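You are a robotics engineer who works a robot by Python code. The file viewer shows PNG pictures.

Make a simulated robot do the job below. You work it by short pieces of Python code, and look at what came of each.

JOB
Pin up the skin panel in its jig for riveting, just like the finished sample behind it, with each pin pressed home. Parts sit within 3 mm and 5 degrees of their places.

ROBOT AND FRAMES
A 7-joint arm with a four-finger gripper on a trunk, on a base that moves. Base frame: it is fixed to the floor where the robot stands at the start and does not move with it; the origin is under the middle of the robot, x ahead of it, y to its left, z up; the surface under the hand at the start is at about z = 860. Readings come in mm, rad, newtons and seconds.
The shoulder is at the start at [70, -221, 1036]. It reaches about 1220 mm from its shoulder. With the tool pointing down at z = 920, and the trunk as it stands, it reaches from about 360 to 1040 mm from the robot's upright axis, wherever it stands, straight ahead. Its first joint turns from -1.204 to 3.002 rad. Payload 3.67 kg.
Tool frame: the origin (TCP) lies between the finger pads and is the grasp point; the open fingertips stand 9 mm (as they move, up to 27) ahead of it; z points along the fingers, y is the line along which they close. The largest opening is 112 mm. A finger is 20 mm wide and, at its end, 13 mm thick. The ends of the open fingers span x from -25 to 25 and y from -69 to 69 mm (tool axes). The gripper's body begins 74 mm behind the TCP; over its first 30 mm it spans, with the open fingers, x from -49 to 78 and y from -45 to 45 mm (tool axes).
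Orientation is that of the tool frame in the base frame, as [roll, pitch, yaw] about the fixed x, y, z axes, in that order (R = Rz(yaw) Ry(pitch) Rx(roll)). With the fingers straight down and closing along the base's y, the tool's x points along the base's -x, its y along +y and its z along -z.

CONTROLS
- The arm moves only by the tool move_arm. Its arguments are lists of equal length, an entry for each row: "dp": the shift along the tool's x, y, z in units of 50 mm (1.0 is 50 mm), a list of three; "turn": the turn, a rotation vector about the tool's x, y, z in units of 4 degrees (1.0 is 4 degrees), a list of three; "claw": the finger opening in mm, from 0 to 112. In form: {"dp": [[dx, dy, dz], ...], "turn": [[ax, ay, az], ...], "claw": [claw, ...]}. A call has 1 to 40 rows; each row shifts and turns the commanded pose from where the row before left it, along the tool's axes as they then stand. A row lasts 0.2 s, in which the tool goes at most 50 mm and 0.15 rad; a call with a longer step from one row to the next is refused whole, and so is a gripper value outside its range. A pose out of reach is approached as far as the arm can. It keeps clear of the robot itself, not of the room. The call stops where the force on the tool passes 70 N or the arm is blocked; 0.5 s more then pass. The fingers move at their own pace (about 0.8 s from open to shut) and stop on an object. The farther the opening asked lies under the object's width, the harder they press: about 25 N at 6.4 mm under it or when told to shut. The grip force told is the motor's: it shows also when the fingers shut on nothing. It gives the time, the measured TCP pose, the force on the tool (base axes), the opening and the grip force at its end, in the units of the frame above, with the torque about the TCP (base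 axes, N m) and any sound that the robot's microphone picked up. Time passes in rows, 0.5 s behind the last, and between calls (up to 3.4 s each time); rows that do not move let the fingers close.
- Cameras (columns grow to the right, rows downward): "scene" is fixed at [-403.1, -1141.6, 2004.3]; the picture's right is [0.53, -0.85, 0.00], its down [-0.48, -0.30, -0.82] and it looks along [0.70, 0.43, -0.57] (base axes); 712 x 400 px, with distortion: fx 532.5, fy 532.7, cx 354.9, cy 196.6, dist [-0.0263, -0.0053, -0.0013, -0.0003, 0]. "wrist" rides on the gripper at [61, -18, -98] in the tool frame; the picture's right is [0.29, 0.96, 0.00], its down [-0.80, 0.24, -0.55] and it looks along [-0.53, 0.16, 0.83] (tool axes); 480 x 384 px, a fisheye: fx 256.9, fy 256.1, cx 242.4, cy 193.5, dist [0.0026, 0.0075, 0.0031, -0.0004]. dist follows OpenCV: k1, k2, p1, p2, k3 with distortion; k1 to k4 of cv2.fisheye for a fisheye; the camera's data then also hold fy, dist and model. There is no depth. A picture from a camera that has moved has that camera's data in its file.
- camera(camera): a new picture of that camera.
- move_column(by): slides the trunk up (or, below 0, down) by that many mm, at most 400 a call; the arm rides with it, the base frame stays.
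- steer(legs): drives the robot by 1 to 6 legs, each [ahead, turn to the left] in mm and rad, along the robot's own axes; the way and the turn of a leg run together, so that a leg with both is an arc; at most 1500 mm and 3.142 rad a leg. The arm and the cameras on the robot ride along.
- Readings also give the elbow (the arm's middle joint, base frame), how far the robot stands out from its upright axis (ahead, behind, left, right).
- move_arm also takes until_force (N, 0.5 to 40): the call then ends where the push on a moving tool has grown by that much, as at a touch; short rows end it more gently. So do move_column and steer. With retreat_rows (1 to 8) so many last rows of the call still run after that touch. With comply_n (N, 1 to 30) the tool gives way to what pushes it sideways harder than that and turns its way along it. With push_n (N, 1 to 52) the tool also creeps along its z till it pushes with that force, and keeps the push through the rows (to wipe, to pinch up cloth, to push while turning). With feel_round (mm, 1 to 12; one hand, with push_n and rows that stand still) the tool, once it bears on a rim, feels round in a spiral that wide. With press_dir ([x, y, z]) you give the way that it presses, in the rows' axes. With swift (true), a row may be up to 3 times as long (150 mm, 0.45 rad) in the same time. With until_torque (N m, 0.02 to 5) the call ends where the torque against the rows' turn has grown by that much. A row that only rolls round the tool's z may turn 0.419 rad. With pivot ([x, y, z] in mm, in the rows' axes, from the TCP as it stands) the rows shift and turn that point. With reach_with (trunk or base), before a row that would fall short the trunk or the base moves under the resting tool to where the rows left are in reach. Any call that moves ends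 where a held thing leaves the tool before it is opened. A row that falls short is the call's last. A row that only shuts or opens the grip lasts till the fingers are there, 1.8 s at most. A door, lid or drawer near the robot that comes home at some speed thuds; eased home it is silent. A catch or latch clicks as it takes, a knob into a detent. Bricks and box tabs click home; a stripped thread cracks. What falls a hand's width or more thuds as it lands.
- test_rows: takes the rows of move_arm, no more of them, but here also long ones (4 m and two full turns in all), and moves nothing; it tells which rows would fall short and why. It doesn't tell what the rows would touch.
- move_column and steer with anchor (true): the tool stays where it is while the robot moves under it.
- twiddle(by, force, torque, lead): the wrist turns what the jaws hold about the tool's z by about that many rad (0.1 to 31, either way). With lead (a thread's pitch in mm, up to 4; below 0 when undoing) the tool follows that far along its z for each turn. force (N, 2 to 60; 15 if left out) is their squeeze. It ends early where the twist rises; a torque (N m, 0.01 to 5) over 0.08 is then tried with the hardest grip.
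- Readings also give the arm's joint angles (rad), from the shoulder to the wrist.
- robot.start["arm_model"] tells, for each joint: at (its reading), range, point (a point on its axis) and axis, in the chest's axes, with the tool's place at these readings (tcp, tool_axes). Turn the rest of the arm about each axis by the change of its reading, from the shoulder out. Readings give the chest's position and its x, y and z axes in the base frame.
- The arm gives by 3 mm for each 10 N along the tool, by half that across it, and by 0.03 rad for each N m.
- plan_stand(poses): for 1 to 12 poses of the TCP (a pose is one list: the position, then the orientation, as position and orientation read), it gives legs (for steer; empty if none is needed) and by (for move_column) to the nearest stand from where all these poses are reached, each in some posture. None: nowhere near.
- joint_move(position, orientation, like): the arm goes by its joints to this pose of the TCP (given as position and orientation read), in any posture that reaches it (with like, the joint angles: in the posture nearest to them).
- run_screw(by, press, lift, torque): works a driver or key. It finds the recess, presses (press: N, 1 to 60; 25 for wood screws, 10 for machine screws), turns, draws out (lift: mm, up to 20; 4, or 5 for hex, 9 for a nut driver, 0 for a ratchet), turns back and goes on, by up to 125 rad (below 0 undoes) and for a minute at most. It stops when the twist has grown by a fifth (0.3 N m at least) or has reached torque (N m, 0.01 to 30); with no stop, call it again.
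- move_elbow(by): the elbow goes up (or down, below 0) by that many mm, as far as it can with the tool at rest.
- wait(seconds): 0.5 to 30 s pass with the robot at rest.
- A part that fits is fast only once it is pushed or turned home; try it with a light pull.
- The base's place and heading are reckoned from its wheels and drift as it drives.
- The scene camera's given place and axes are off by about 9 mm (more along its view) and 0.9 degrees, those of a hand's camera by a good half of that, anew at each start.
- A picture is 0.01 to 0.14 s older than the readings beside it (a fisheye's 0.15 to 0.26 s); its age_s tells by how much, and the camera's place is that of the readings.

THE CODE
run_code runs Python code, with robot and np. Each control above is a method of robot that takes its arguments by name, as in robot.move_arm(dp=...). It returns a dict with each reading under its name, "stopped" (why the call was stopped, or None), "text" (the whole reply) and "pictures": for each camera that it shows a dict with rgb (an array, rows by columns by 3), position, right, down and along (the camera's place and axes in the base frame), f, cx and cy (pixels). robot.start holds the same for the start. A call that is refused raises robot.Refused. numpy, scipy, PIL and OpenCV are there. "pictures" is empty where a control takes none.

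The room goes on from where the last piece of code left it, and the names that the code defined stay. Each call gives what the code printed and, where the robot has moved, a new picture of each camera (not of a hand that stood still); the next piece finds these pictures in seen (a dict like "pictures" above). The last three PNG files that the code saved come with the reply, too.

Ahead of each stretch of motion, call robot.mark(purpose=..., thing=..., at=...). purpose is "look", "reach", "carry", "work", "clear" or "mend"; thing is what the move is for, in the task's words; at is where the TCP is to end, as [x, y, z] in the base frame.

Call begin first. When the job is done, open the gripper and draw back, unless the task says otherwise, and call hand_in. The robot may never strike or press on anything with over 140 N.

Request:
begin()

```text
The code runs in /workdir/runs/start0.
t: 0.0
position: [712.1, -518.1, 1147.7]
orientation: [3.141, 0.001, -3.141]
force: [-0.1, -0.1, 0.2]
ft_torque: [0.01, 0.02, -0.02]
width: 112.0
grip_force: 0.0
joint angles: [2.756, 0.155, -0.415, 1.501, 0.021, -1.227, -0.449]
elbow: [294.7, -316.2, 1497.3]
trunk travel left (down, up): [-484.0, 356.0]
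robot x, y, heading: [0.8, 1.1, -0.003]
stands out: [774.0, 280.0, 300.0, 596.0]
chest position: [1.1, -1.3, 1036.3]
chest axes: [[1.0, 0.0, -0.0002], [0.0, 1.0, 0.0004], [0.0002, -0.0004, 1.0]]
at 0 s; pictures: scene, wrist
```

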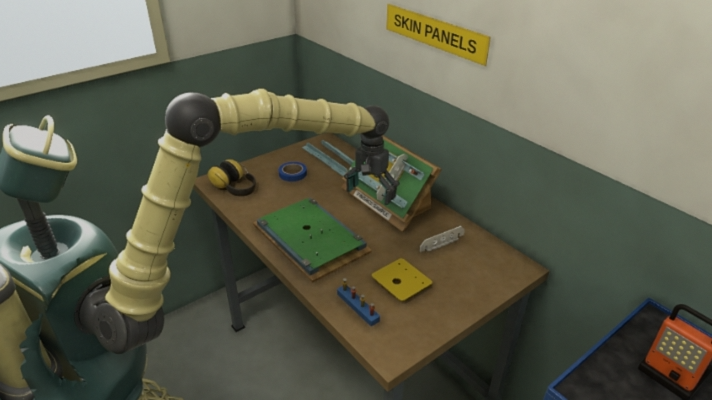

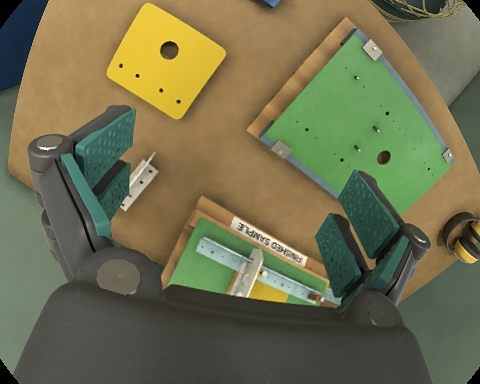

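```python
from PIL import Image
import cv2
print(robot.start.keys())
for k,v in robot.start['pictures'].items():
    print(k,{a:b for a,b in v.items() if a!='rgb'})
print(robot.start['arm_model'])
def crop(p,box,s,name):
    im=Image.fromarray(p['rgb'] if isinstance(p,dict) else p).crop(box)
    im=im.resize((im.width*s,im.height*s),Image.BICUBIC); im.save(name)
P=robot.start['pictures']
crop(P['scene'],(240,120,480,340),5,'a.png')
crop(P['wrist'],(0,0,480,384),3,'b.png')
crop(P['wrist'],(150,180,350,320),6,'c.png')
```

```text
dict_keys(['stopped', 'text', 't', 'position', 'orientation', 'force', 'ft_torque', 'width', 'grip_force', 'joint angles', 'elbow', 'trunk travel left (down, up)', 'robot x, y, heading', 'stands out', 'chest position', 'chest axes', 'pictures', 'arm_model'])
scene {'position': array([ -403.1, -1141.6,  2004.3]), 'right': array([ 0.529 , -0.8486,  0.    ]), 'down': array([-0.4835, -0.3014, -0.8218]), 'along': array([ 0.6974,  0.4347, -0.5697]), 'f': 532.5, 'cx': 354.9, 'cy': 196.6, 'fy': 532.7, 'dist': array([-0.0263, -0.0053, -0.0013, -0.0003,  0.    ]), 'model': 'radial', 'age_s': 0.057}
wrist {'position': array([ 650.9, -535.5, 1244.6]), 'right': array([-0.2875,  0.9578,  0.0013]), 'down': array([0.797 , 0.2386, 0.5548]), 'along': array([ 0.5311,  0.1605, -0.832 ]), 'f': 256.9, 'cx': 242.4, 'cy': 193.5, 'fy': 256.1, 'dist': array([ 0.0026,  0.0075,  0.0031, -0.0004]), 'model': 'fisheye', 'age_s': 0.228}
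{'at': [2.75553, 0.15586, -0.41469, 1.50098, 0.02147, -1.22627, -0.44785], 'range': [[-1.15192, 2.96706], [-0.40143, 2.56563], [-2.56563, 2.56563], [0.03491, 2.51327], [-2.86234, 2.86234], [-2.00713, 2.00713], [-3.00197, 3.00197]], 'point': [[69.8, -135.7, 0.2], [69.8, -221.0, 0.2], [127.8, -245.2, 143.0], [293.3, -316.1, 461.5], [435.1, -383.4, 444.0], [712.0, -516.5, 333.9], [712.0, -516.5, 278.9]], 'axis': [[0.0, -1.0, 0.0004], [0.9265, -0.0002, -0.3764], [0.3718, -0.1548, 0.9153], [0.4267, 0.9042, -0.0204], [0.8483, -0.408, -0.3374], [-0.4333, -0.9012, 0.0003], [0.0002, -0.0004, -1.0]], 'slides': [False, False, False, False, False, False, False], 'tcp': [712.0, -516.6, 112.4], 'tool_axes': [[-1.0, 0.0002, -0.0002], [0.0002, 1.0, -0.0004], [0.0002, -0.0004, -1.0]]}
at 0 s; pictures: a.png, b.png, c.png
```

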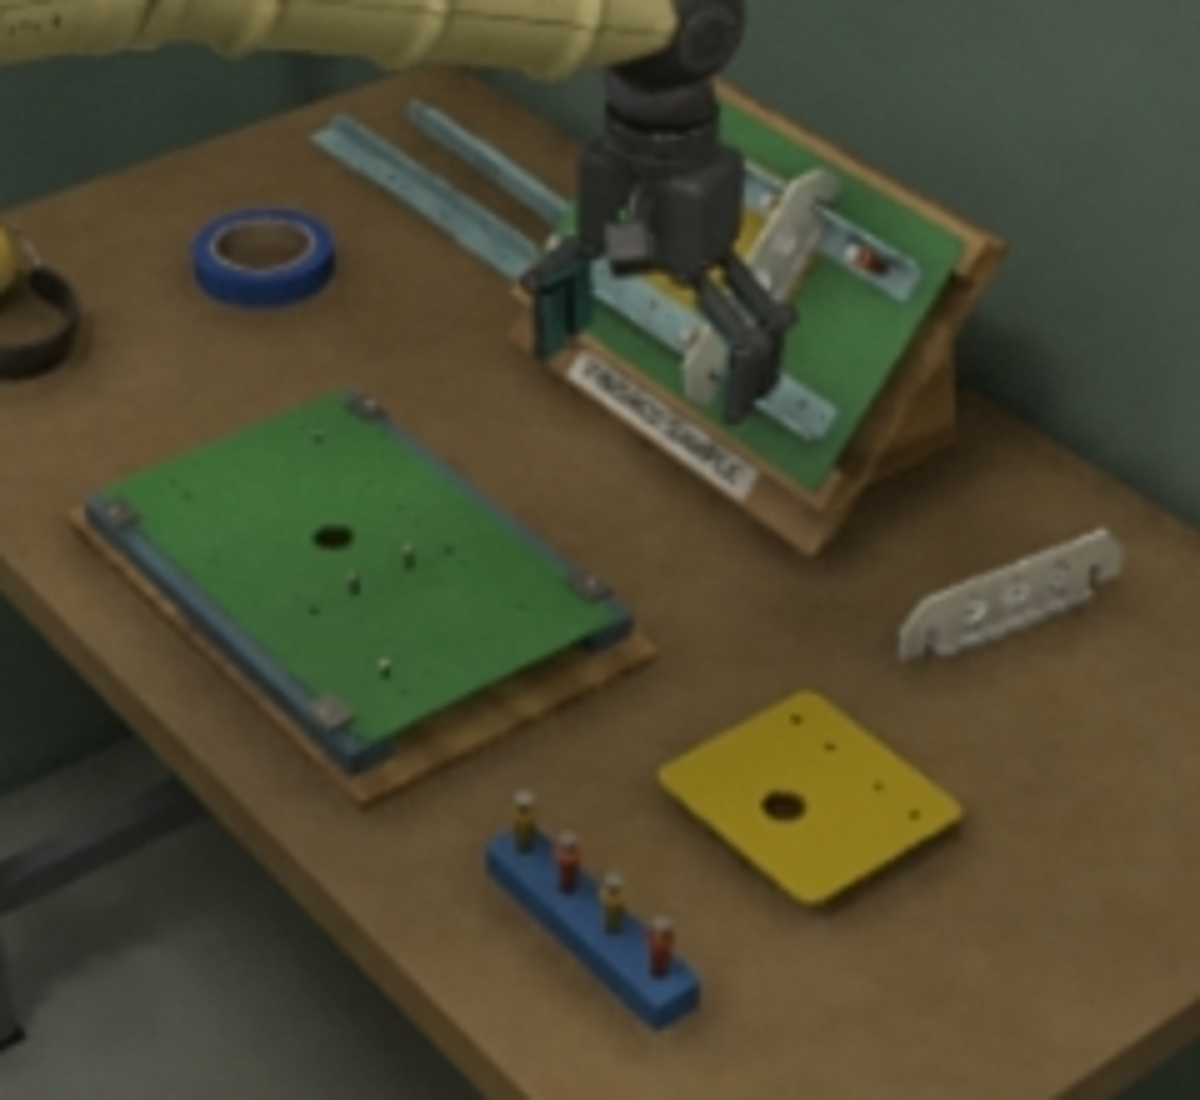

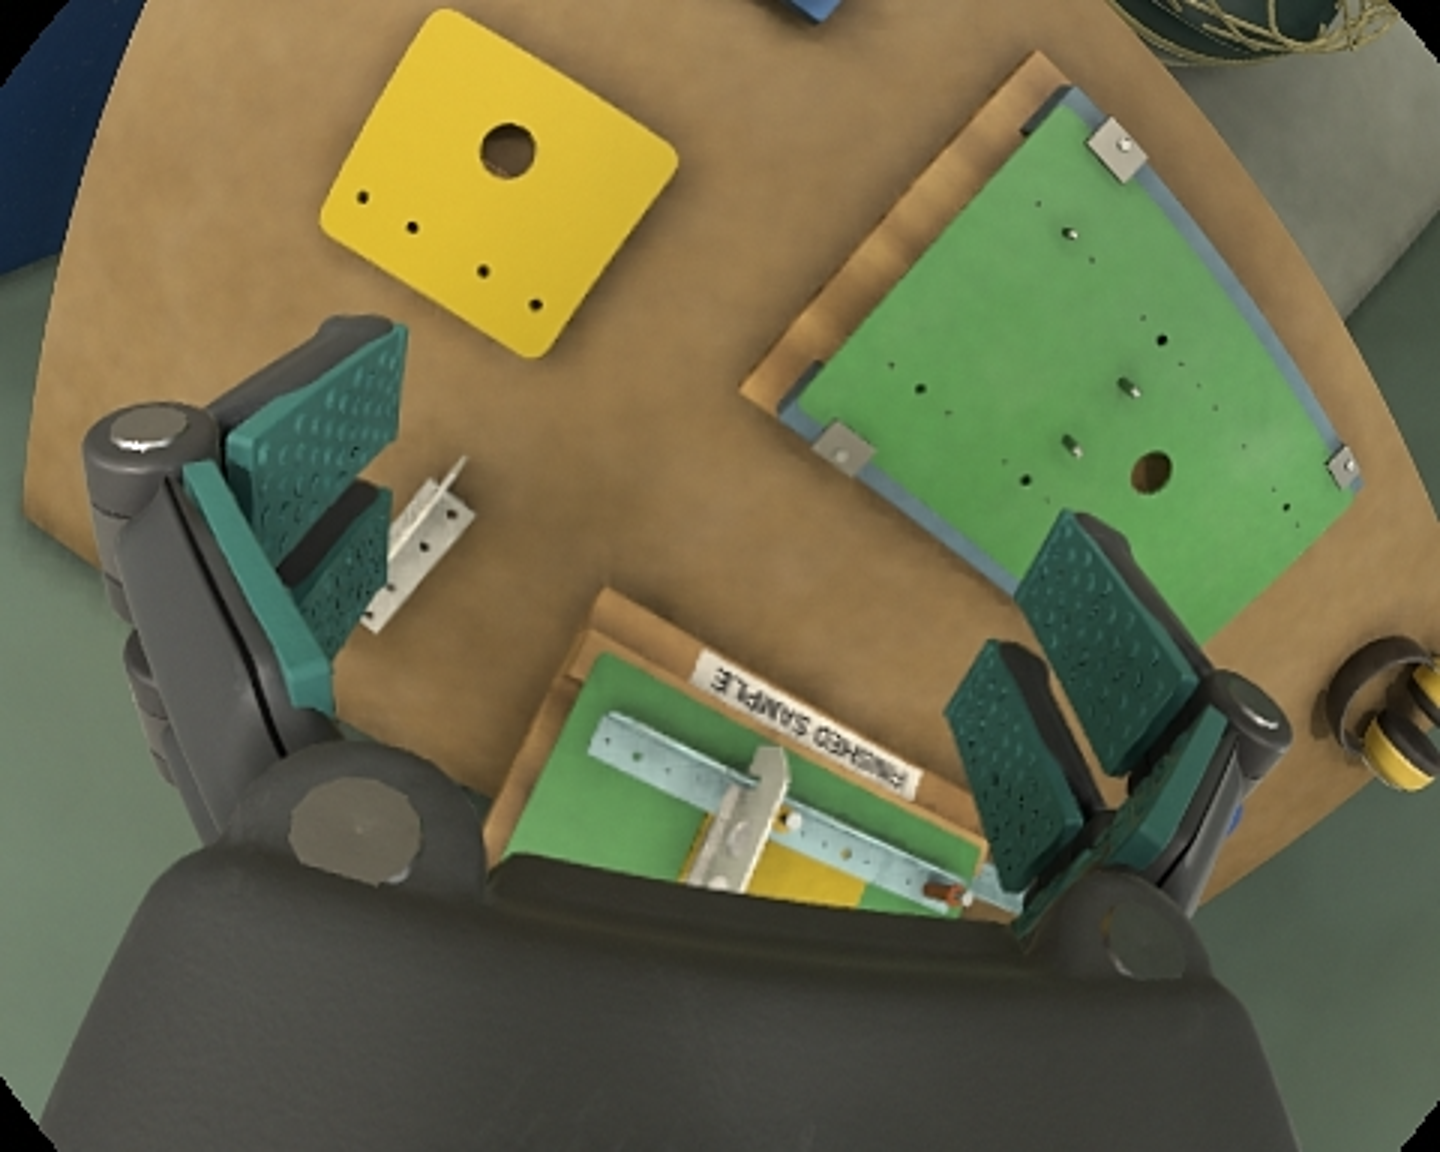

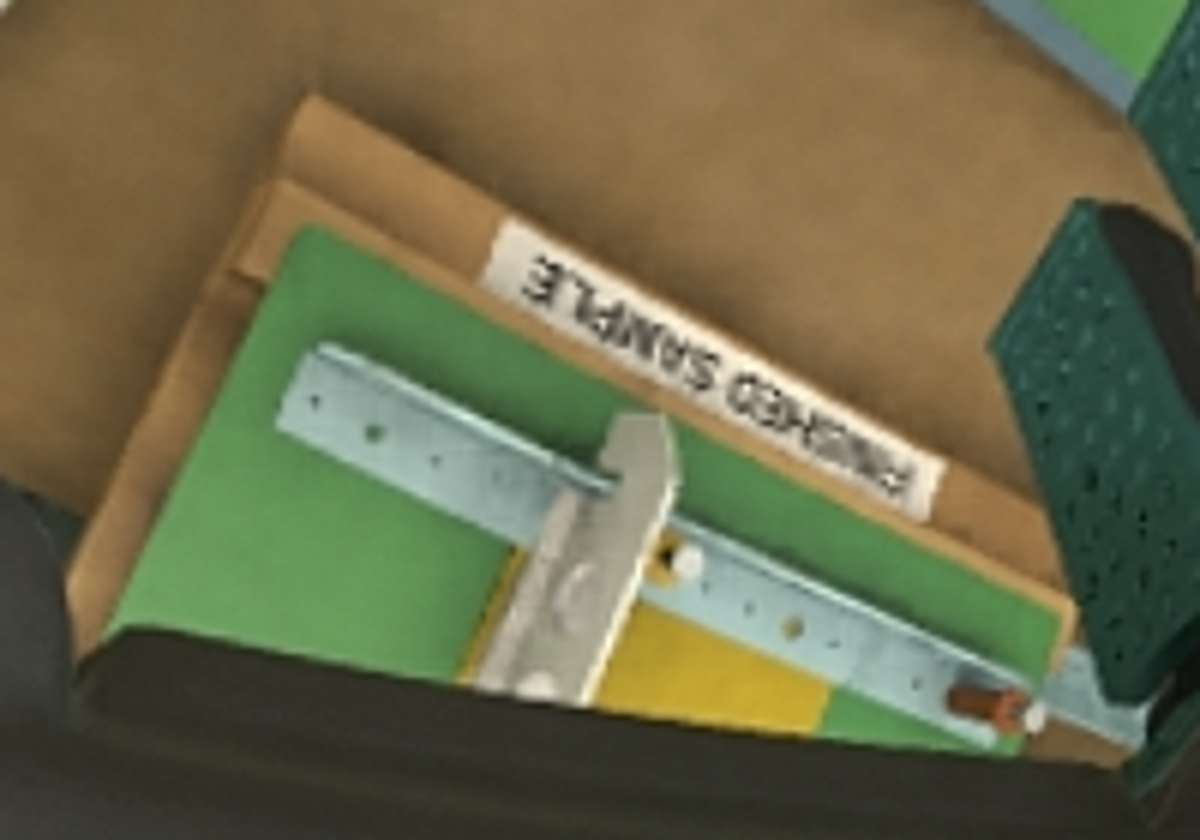

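```python
from scipy.spatial.transform import Rotation as Rot
from scipy.optimize import least_squares
from PIL import ImageDraw
np.set_printoptions(precision=2,suppress=True,linewidth=150)
def Rcam(p):
    M=np.array([p['right'],p['down'],p['along']],float).T
    u,s,vt=np.linalg.svd(M); return u@vt
def proj(p,X):
    X=np.asarray(X,float); sh=X.shape[:-1]
    c=(X.reshape(-1,3)-p['position'])@Rcam(p)
    d=p['dist']
    if p['model']=='fisheye':
        r=np.hypot(c[:,0],c[:,1])+1e-12; th=np.arctan2(r,c[:,2])
        td=th*(1+d[0]*th**2+d[1]*th**4+d[2]*th**6+d[3]*th**8)
        x=c[:,0]/r*td; y=c[:,1]/r*td
    else:
        a=c[:,0]/c[:,2]; b=c[:,1]/c[:,2]; r2=a*a+b*b
        k=1+d[0]*r2+d[1]*r2**2+d[4]*r2**3
        x=a*k+2*d[2]*a*b+d[3]*(r2+2*a*a); y=b*k+d[2]*(r2+2*b*b)+2*d[3]*a*b
    return np.stack([p['f']*x+p['cx'],p['fy']*y+p['cy']],-1).reshape(sh+(2,))
def ray(p,uv):
    uv=np.asarray(uv,float).reshape(-1,2)
    d=p['dist']
    if p['model']=='fisheye':
        x=(uv[:,0]-p['cx'])/p['f']; y=(uv[:,1]-p['cy'])/p['fy']; td=np.hypot(x,y)+1e-12; th=td.copy()
        for i in range(20): th=td/(1+d[0]*th**2+d[1]*th**4+d[2]*th**6+d[3]*th**8)
        c=np.stack([x/td*np.sin(th),y/td*np.sin(th),np.cos(th)],-1)
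    else:
        K=np.array([[p['f'],0,p['cx']],[0,p['fy'],p['cy']],[0,0,1]])
        n=cv2.undistortPoints(uv.reshape(-1,1,2),K,np.array(d)).reshape(-1,2)
        c=np.c_[n,np.ones(len(n))]; c/=np.linalg.norm(c,axis=1)[:,None]
    return c@Rcam(p).T
def onz(p,uv,z):
    r=ray(p,uv); t=(z-p['position'][2])/r[:,2]
    return np.squeeze(p['position']+r*t[:,None])
def tri(obs):
    A=np.zeros((3,3)); b=np.zeros(3)
    for p,uv in obs:
        r=ray(p,uv)[0]; M=np.eye(3)-np.outer(r,r); A+=M; b+=M@p['position']
    X=np.linalg.solve(A,b)
    return X,[np.round(proj(p,X)-uv,1) for p,uv in obs]
def avg(cam,n=8):
    ps=[robot.camera(camera=cam)['pictures'][cam] for i in range(n)]
    p=dict(ps[-1]); p['rgb']=np.clip(np.mean([q['rgb'].astype(float) for q in ps],0)+.5,0,255).astype(np.uint8)
    return p
def ortho(p,x0,x1,y0,y1,z,s,name=None,grid=20,gain=1.0):
    # picture up = +x, left = +y
    xs=x1-(np.arange(int((x1-x0)*s))+.5)/s; ys=y1-(np.arange(int((y1-y0)*s))+.5)/s
    Y,X=np.meshgrid(ys,xs); uv=proj(p,np.stack([X,Y,np.full_like(X,z)],-1)).astype(np.float32)
    im=cv2.remap(p['rgb'],uv[...,0],uv[...,1],cv2.INTER_CUBIC)
    im=np.clip(im*float(gain),0,255).astype(np.uint8)
    I=Image.fromarray(im); D=ImageDraw.Draw(I)
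    if grid:
        gx=np.arange(np.ceil(x0/grid)*grid,x1,grid); gy=np.arange(np.ceil(y0/grid)*grid,y1,grid)
        for x in gx:
            D.text((0,(x1-x)*s-5),str(int(x)),fill=(255,255,255))
            for y in gy:
                u,v=(y1-y)*s,(x1-x)*s
                D.line([u-2,v,u+2,v],fill=(255,0,255));D.line([u,v-2,u,v+2],fill=(255,0,255))
        for y in gy: D.text(((y1-y)*s-10,0),str(int(y)),fill=(255,255,255))
    if name: I.save(name)
    return I
r=robot.camera(camera='scene'); print(r.keys(), r['text'])
S0=avg('scene'); W0=avg('wrist')
print(robot.camera(camera='scene')['text'])
ortho(S0,400,1150,-850,200,860,1.3,'a.png',50,1.5)
ortho(W0,400,1150,-850,200,860,1.3,'b.png',50)
crop(S0,(290,125,450,240),8,'c.png')
```

```text
dict_keys(['stopped', 'text', 'taken', 'pictures']) taken
taken
at 0 s; pictures: a.png, b.png, c.png
```

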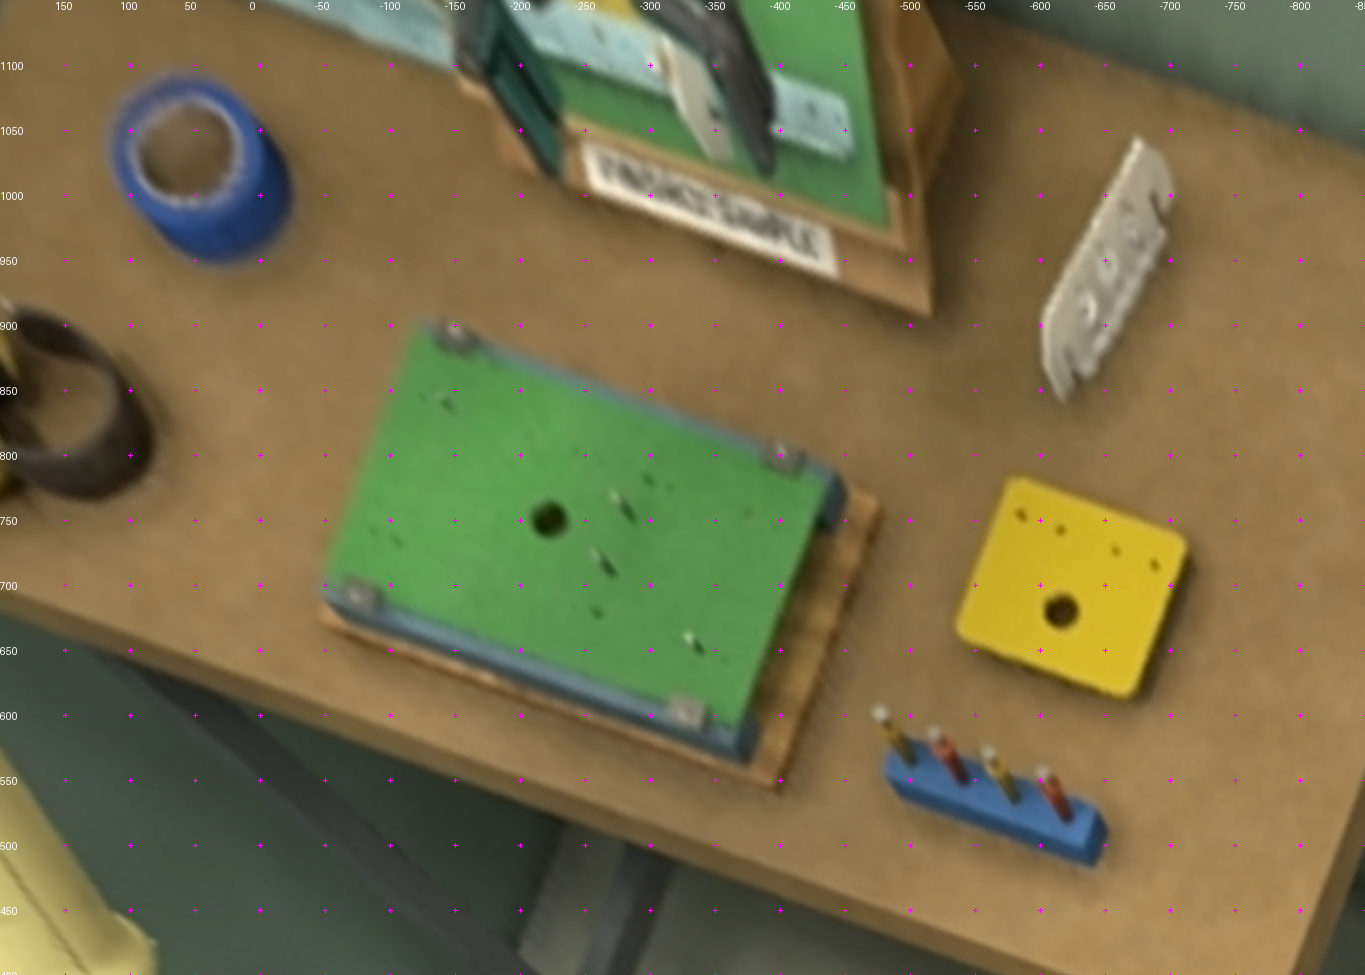

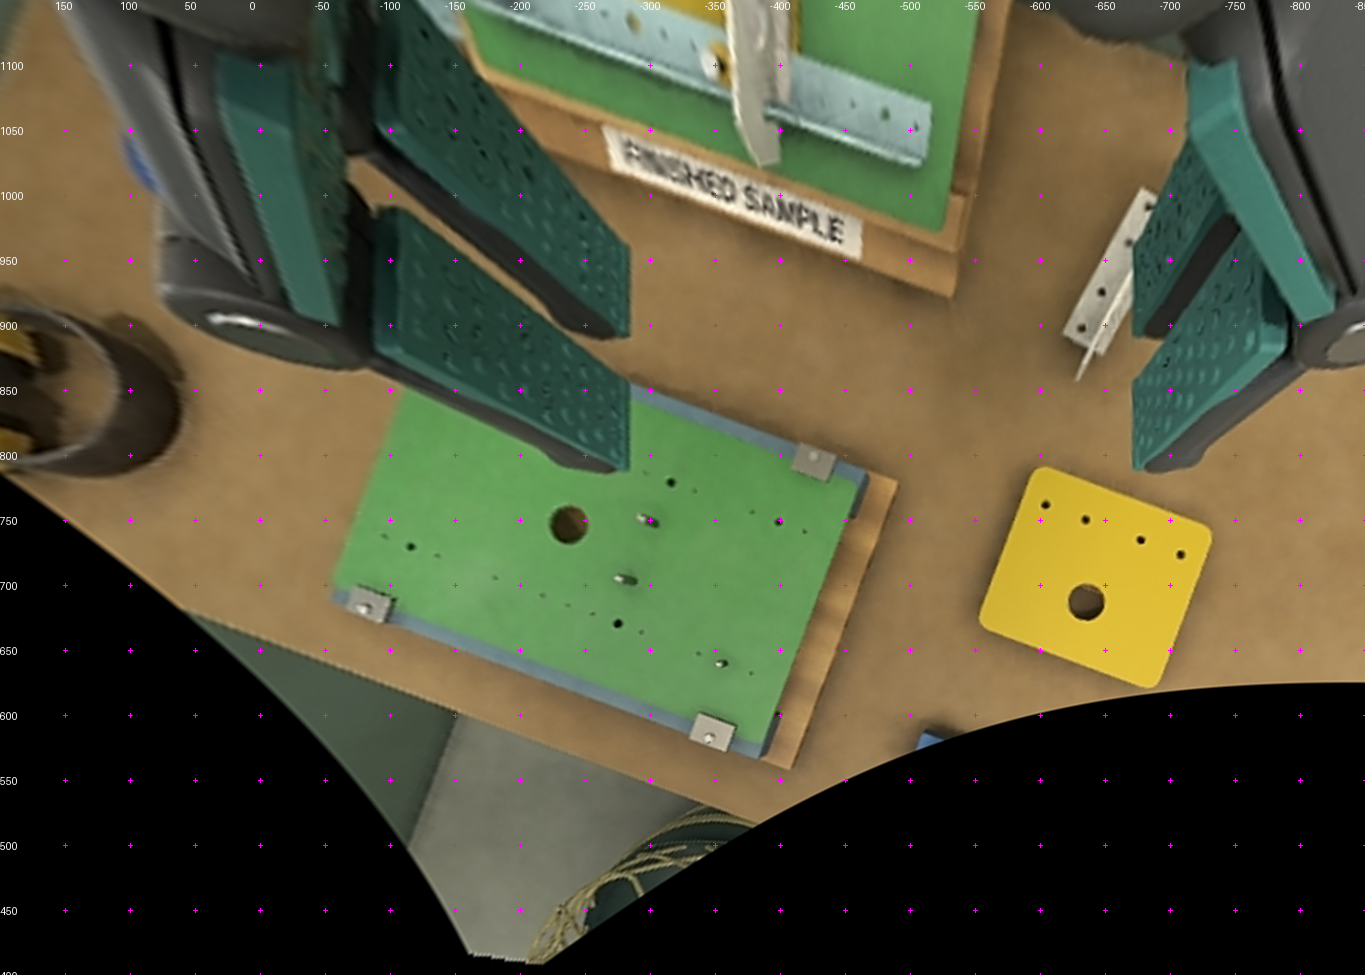

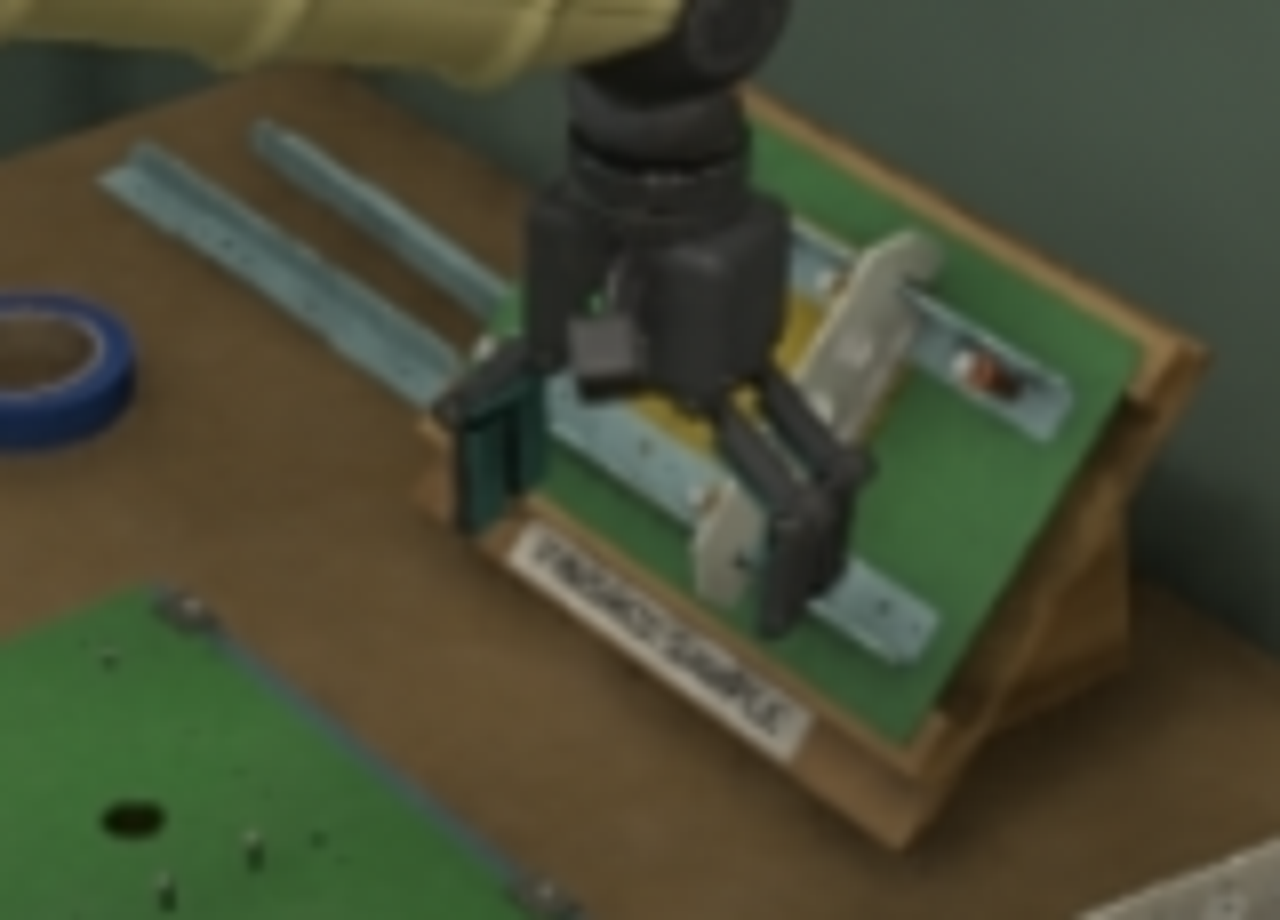

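```python
ortho(S0,350,1550,-1000,450,860,0.9,'a.png',100,1.5)
for n,uv in dict(s1a=(303,147),s1b=(308,144),s1c=(343,175),s2a=(322,141.5),s2b=(351,164)).items(): print(n,onz(S0,uv,862))
crop(S0,(0,0,712,400),2,'b.png')
crop(W0,(90,0,240,130),8,'c.png')
print(robot.plan_stand(poses=[[1190,-40,875,np.pi,0,np.pi/2-0.35],[1280,-80,875,np.pi,0,np.pi/2-0.35],[520,-620,900,np.pi,0,np.pi-0.35],[700,-640,870,np.pi,0,np.pi-0.35]]))
```

```text
s1a [1196.93  121.79  862.  ]
s1b [1230.06  119.09  862.  ]
s1c [1098.6  -149.44  862.  ]
s2a [1281.17   79.85  862.  ]
s2b [1187.08 -131.39  862.  ]
{'stopped': None, 'text': 'legs: [[0.0, 0.166], [456.2, 0.0], [0.0, -0.166]]\nby: 0.0', 'legs': [[0.0, 0.166], [456.2, 0.0], [0.0, -0.166]], 'by': 0.0, 'pictures': {}}
at 0 s; pictures: scene, wrist, a.png, b.png, c.png
```

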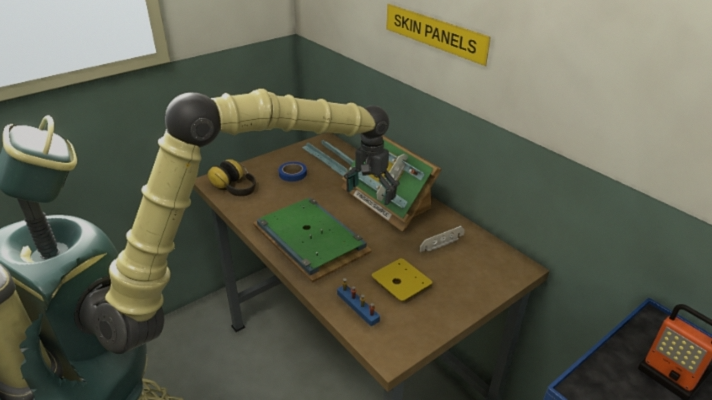

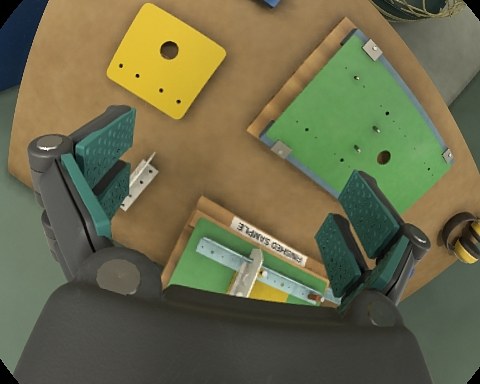

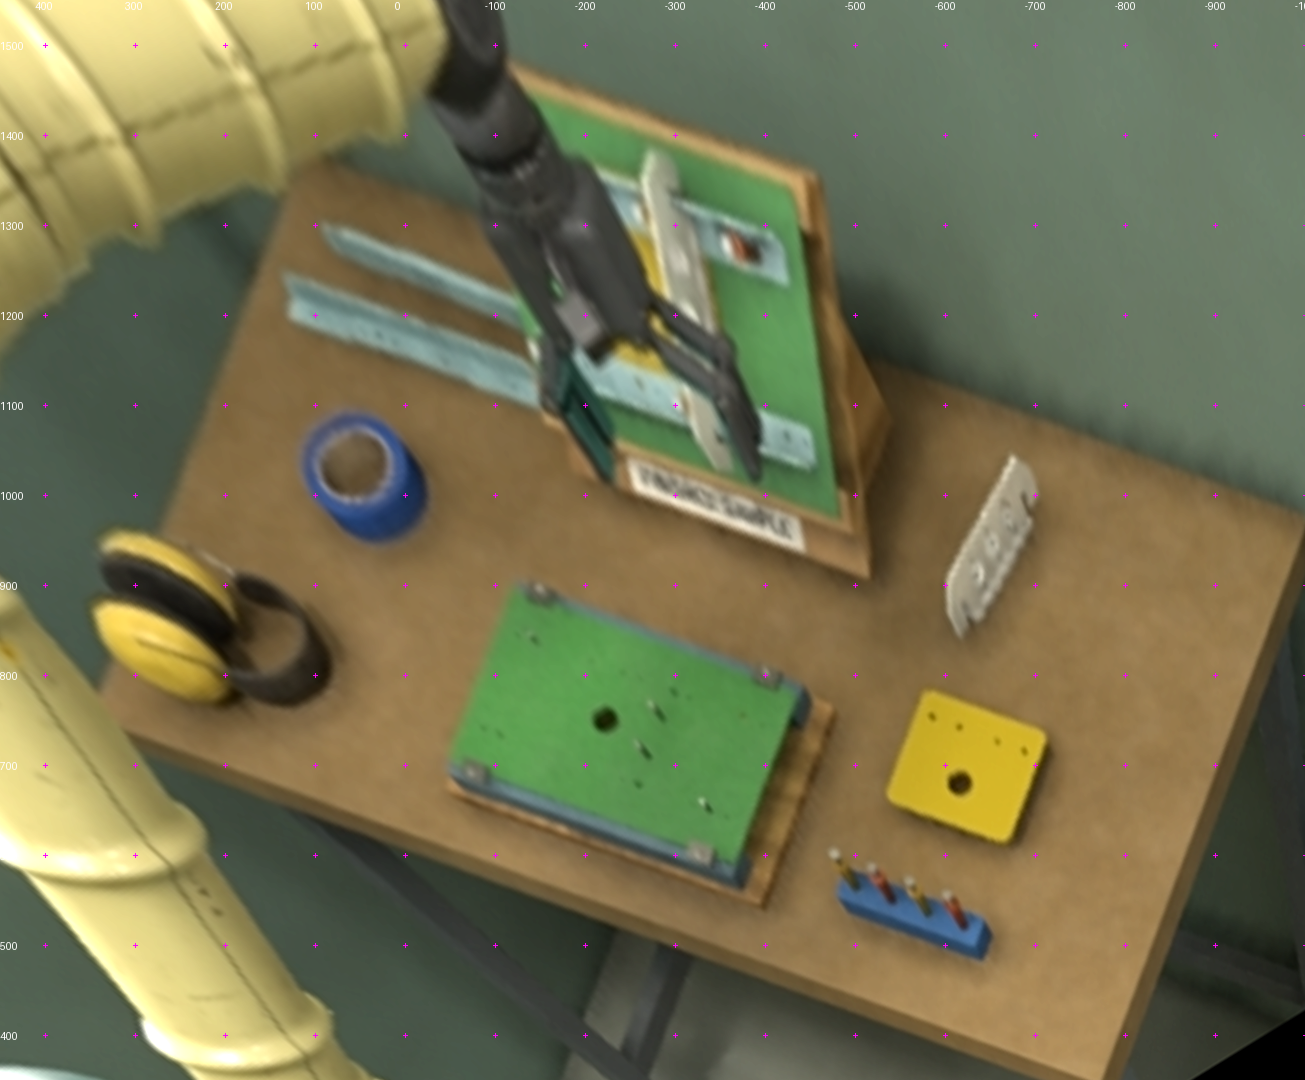

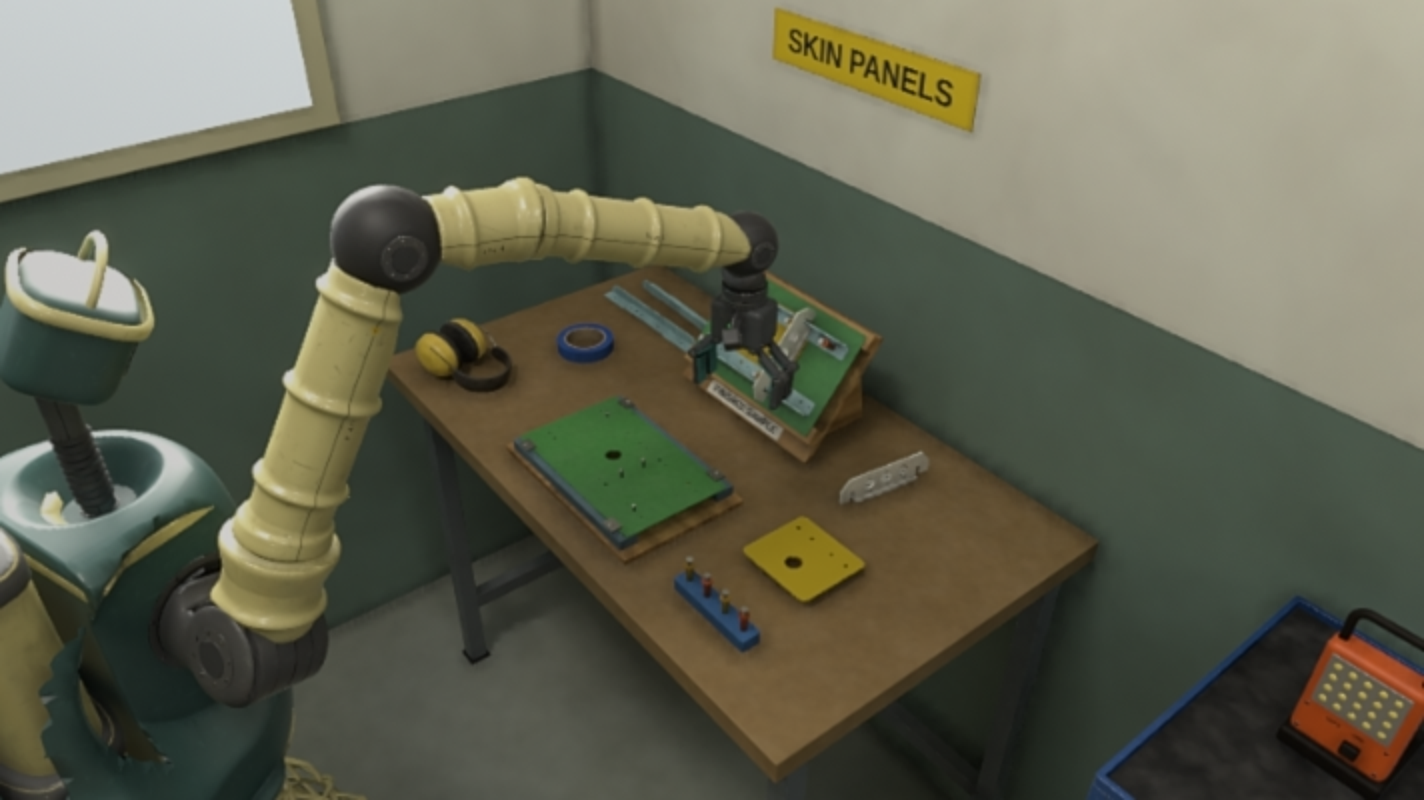

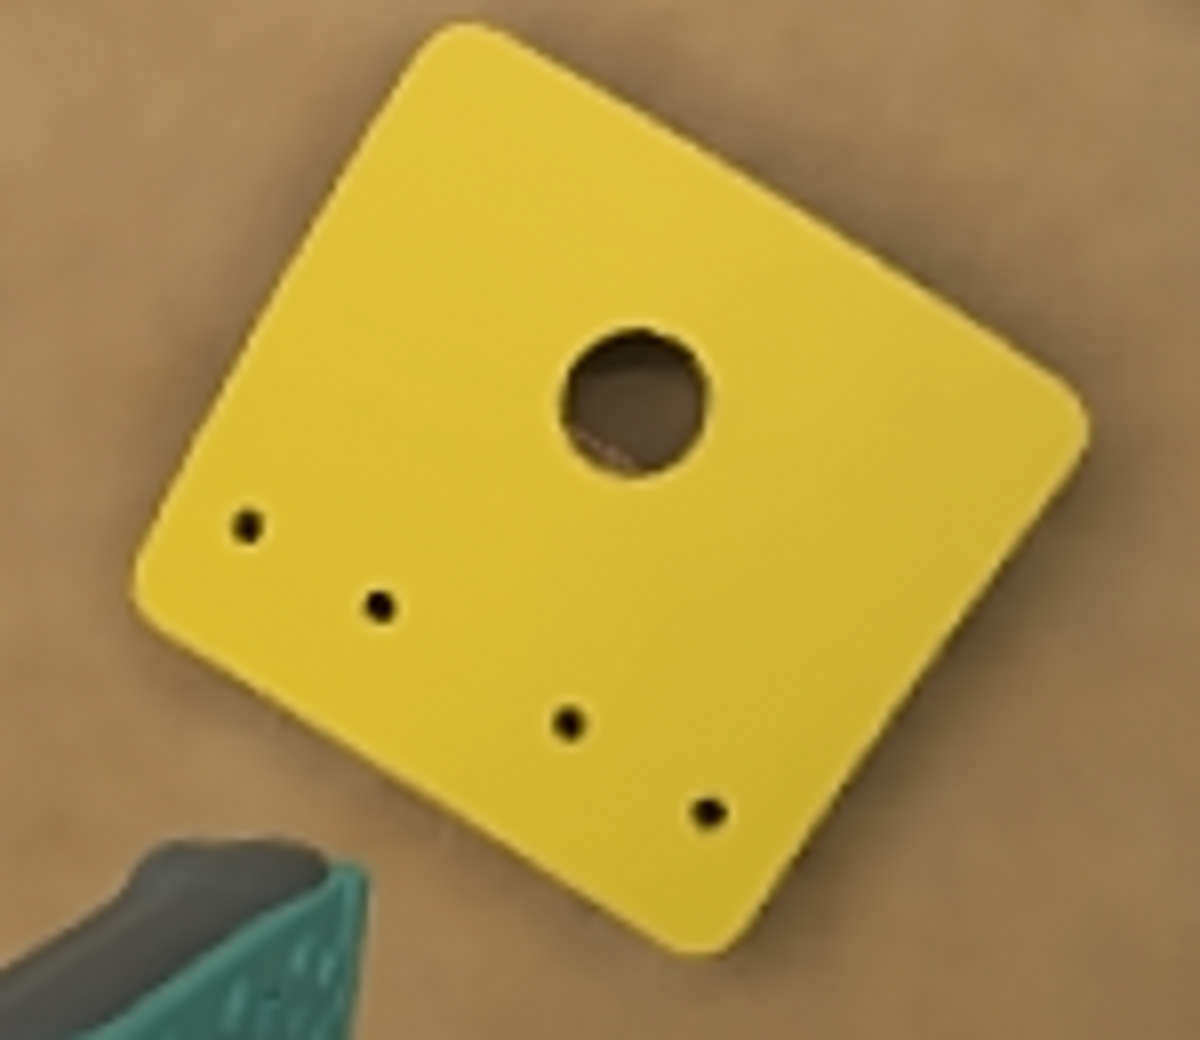

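```python
S0=avg('scene',24); W0=avg('wrist',24)
def zoom(p,box,s,name=None,gamma=1.0,gain=1.0,ticks=10):
    a=p['rgb'] if isinstance(p,dict) else p
    x0,y0,x1,y1=box
    im=Image.fromarray(a).crop(box); im=im.resize((im.width*s,im.height*s),Image.LANCZOS)
    b=np.clip((np.asarray(im)/255.)**gamma*gain*255,0,255).astype(np.uint8)
    I=Image.fromarray(b); D=ImageDraw.Draw(I)
    if ticks:
        for x in range((x0//ticks+1)*ticks,x1,ticks):
            u=(x-x0+.5)*s; D.line([u,0,u,6],fill=(255,255,255)); D.text((u+2,6),str(x),fill=(255,255,255))
        for y in range((y0//ticks+1)*ticks,y1,ticks):
            v=(y-y0+.5)*s; D.line([0,v,6,v],fill=(255,255,255)); D.text((8,v-4),str(y),fill=(255,255,255))
    if name: I.save(name)
    return I
zoom(S0,(325,245,445,335),10,'a.png',0.8,1.4)
zoom(W0,(150,30,190,70),24,'b.png',0.6,1.1)
zoom(S0,(405,215,475,265),16,'c.png',0.9,1.4)
```

```text
at 0 s; pictures: a.png, b.png, c.png
```

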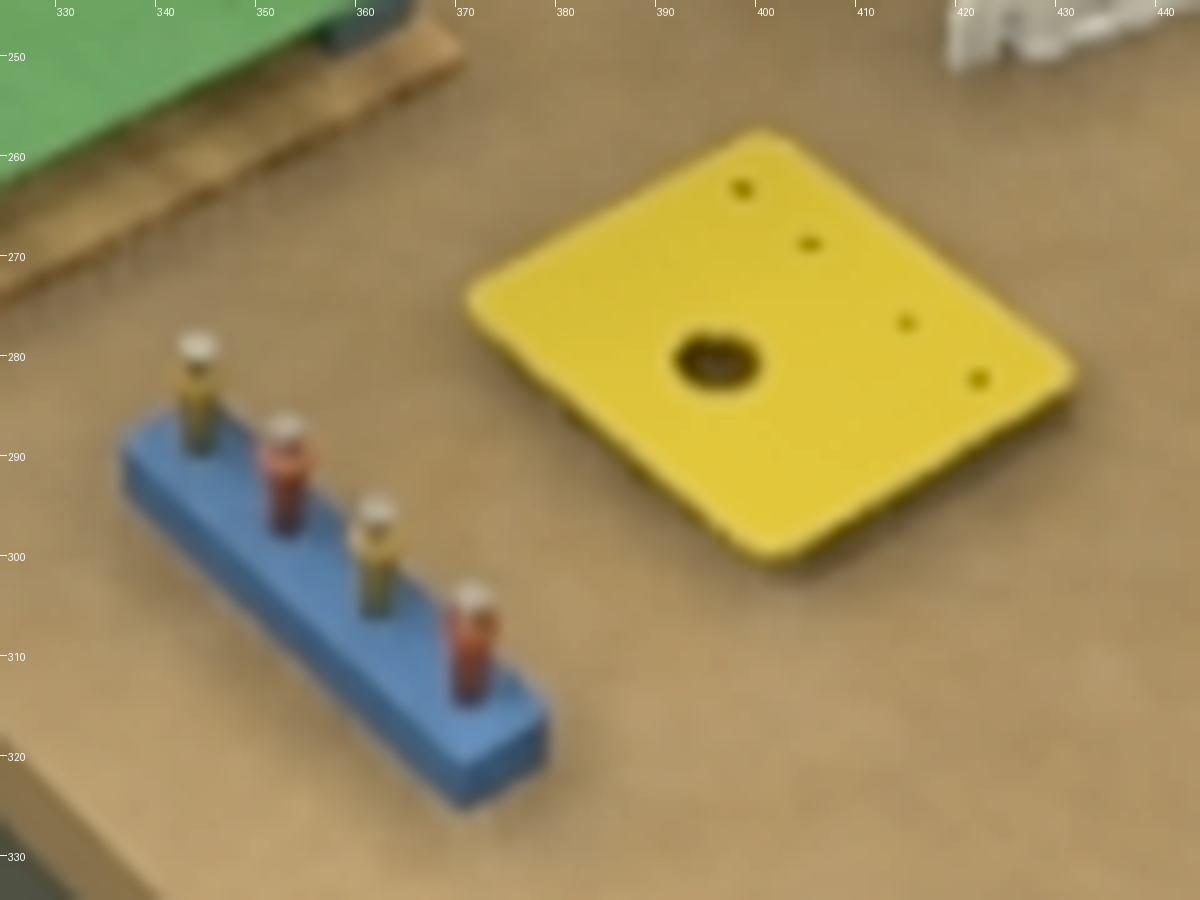

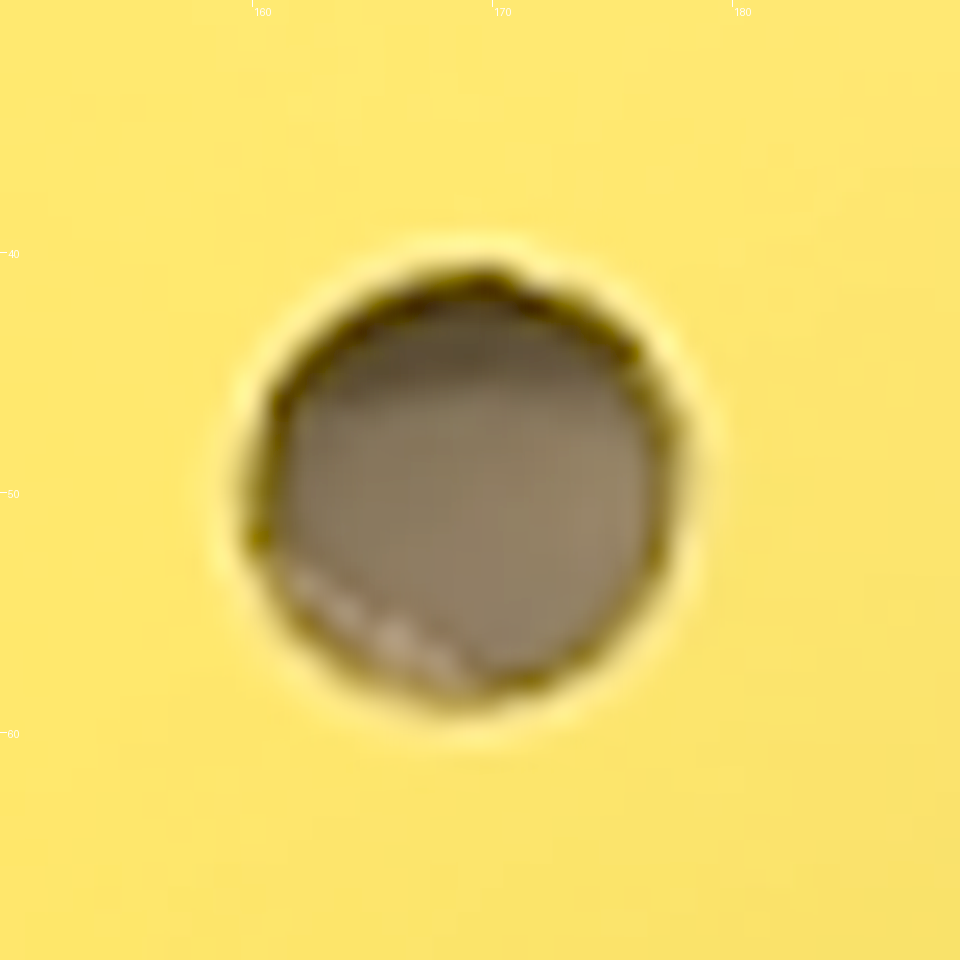

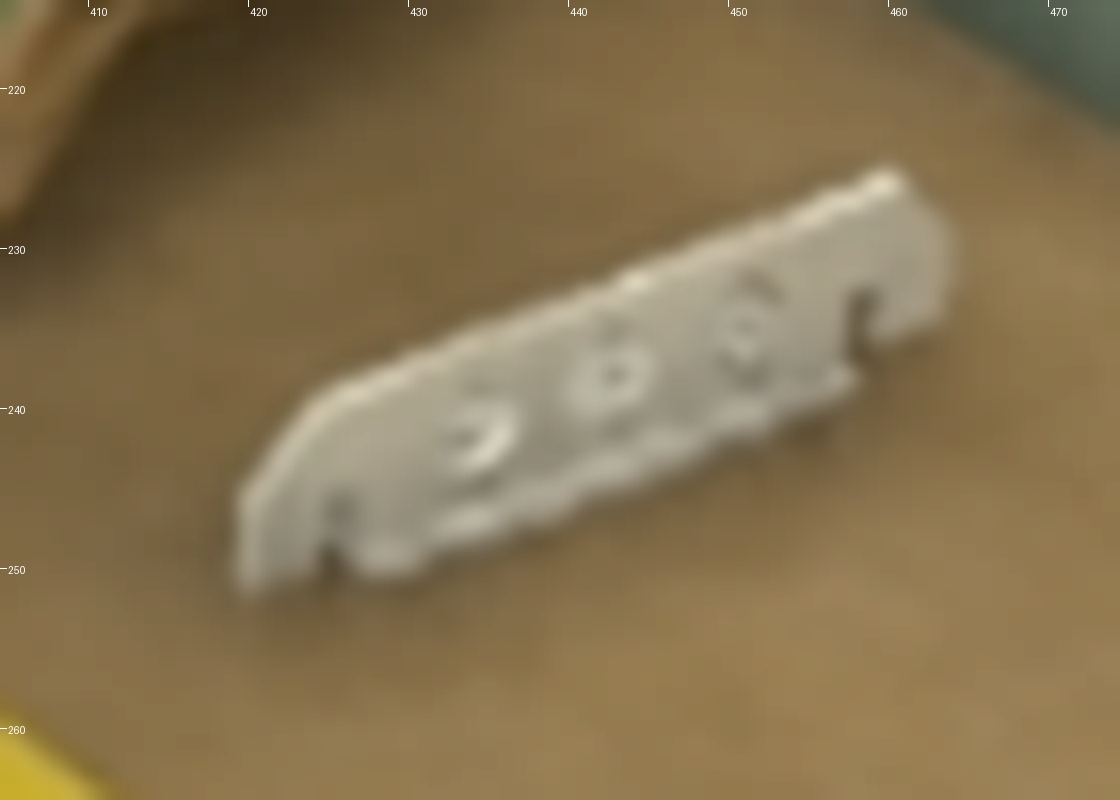

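```python
zoom(S0,(0,280,260,400),5,'a.png',0.7,1.3,20)
zoom(W0,(340,0,480,80),8,'b.png',0.7,1.1)
for z in (0,100,200,300,400):
    print(z,onz(S0,[(145,381),(178,397)],z).tolist(), onz(W0,[(372,1),(410,20),(460,8)],z).round().tolist())
for n,a,b in [('h1',(398.7,263.3),(178.1,101.0)),('h2',(405.4,268.8),(160.7,89.9)),('h3',(415.2,276.7),(137,75.3)),('h4',(422.4,282.4),(120.5,65.3)),('H',(396.2,280.6),(169,49.9))]:
    print(n,tri([(S0,a),(W0,b)]))
```

```text
0 [[341.11835582531944, 417.69507126718304, 2.2737367544323206e-13], [362.65754340160674, 232.51298298879988, 0.0]] [[209.0, -22.0, 0.0], [188.0, 213.0, 0.0], [-79.0, 499.0, 0.0]]
100 [[303.9872698688599, 339.8975823050923, 100.00000000000023], [324.4518085614327, 163.95473407452573, 100.0]] [[245.0, -63.0, 100.0], [225.0, 153.0, 100.0], [-20.0, 416.0, 100.0]]
200 [[266.8561839124004, 262.10009334300184, 199.99999999999977], [286.24607372125877, 95.39648516025136, 200.0]] [[280.0, -104.0, 200.0], [262.0, 93.0, 200.0], [39.0, 333.0, 200.0]]
300 [[229.72509795594078, 184.30260438091113, 299.9999999999998], [248.04033888108484, 26.838236245976987, 300.0]] [[316.0, -146.0, 300.0], [299.0, 33.0, 300.0], [97.0, 250.0, 300.0]]
400 [[192.59401199948127, 106.50511541882042, 400.0], [209.8346040409109, -41.72001266829716, 400.0]] [[351.0, -187.0, 400.0], [336.0, -28.0, 400.0], [156.0, 166.0, 400.0]]
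h1 (array([ 751.45, -595.68,  871.19]), [array([ 2.7, -1. ]), array([ 5.3, -3.1])])
h2 (array([ 740.29, -625.31,  871.2 ]), [array([ 2.7, -1.1]), array([ 5.2, -3.3])])
h3 (array([ 725.44, -666.76,  870.47]), [array([ 2.6, -1.3]), array([ 5. , -3.5])])
h4 (array([ 714.55, -696.42,  870.57]), [array([ 2.6, -1.3]), array([ 4.8, -3.5])])
H (array([ 679.83, -625.79,  868.54]), [array([ 2.9, -0.8]), array([ 5.8, -3. ])])
at 0 s; pictures: a.png, b.png
```

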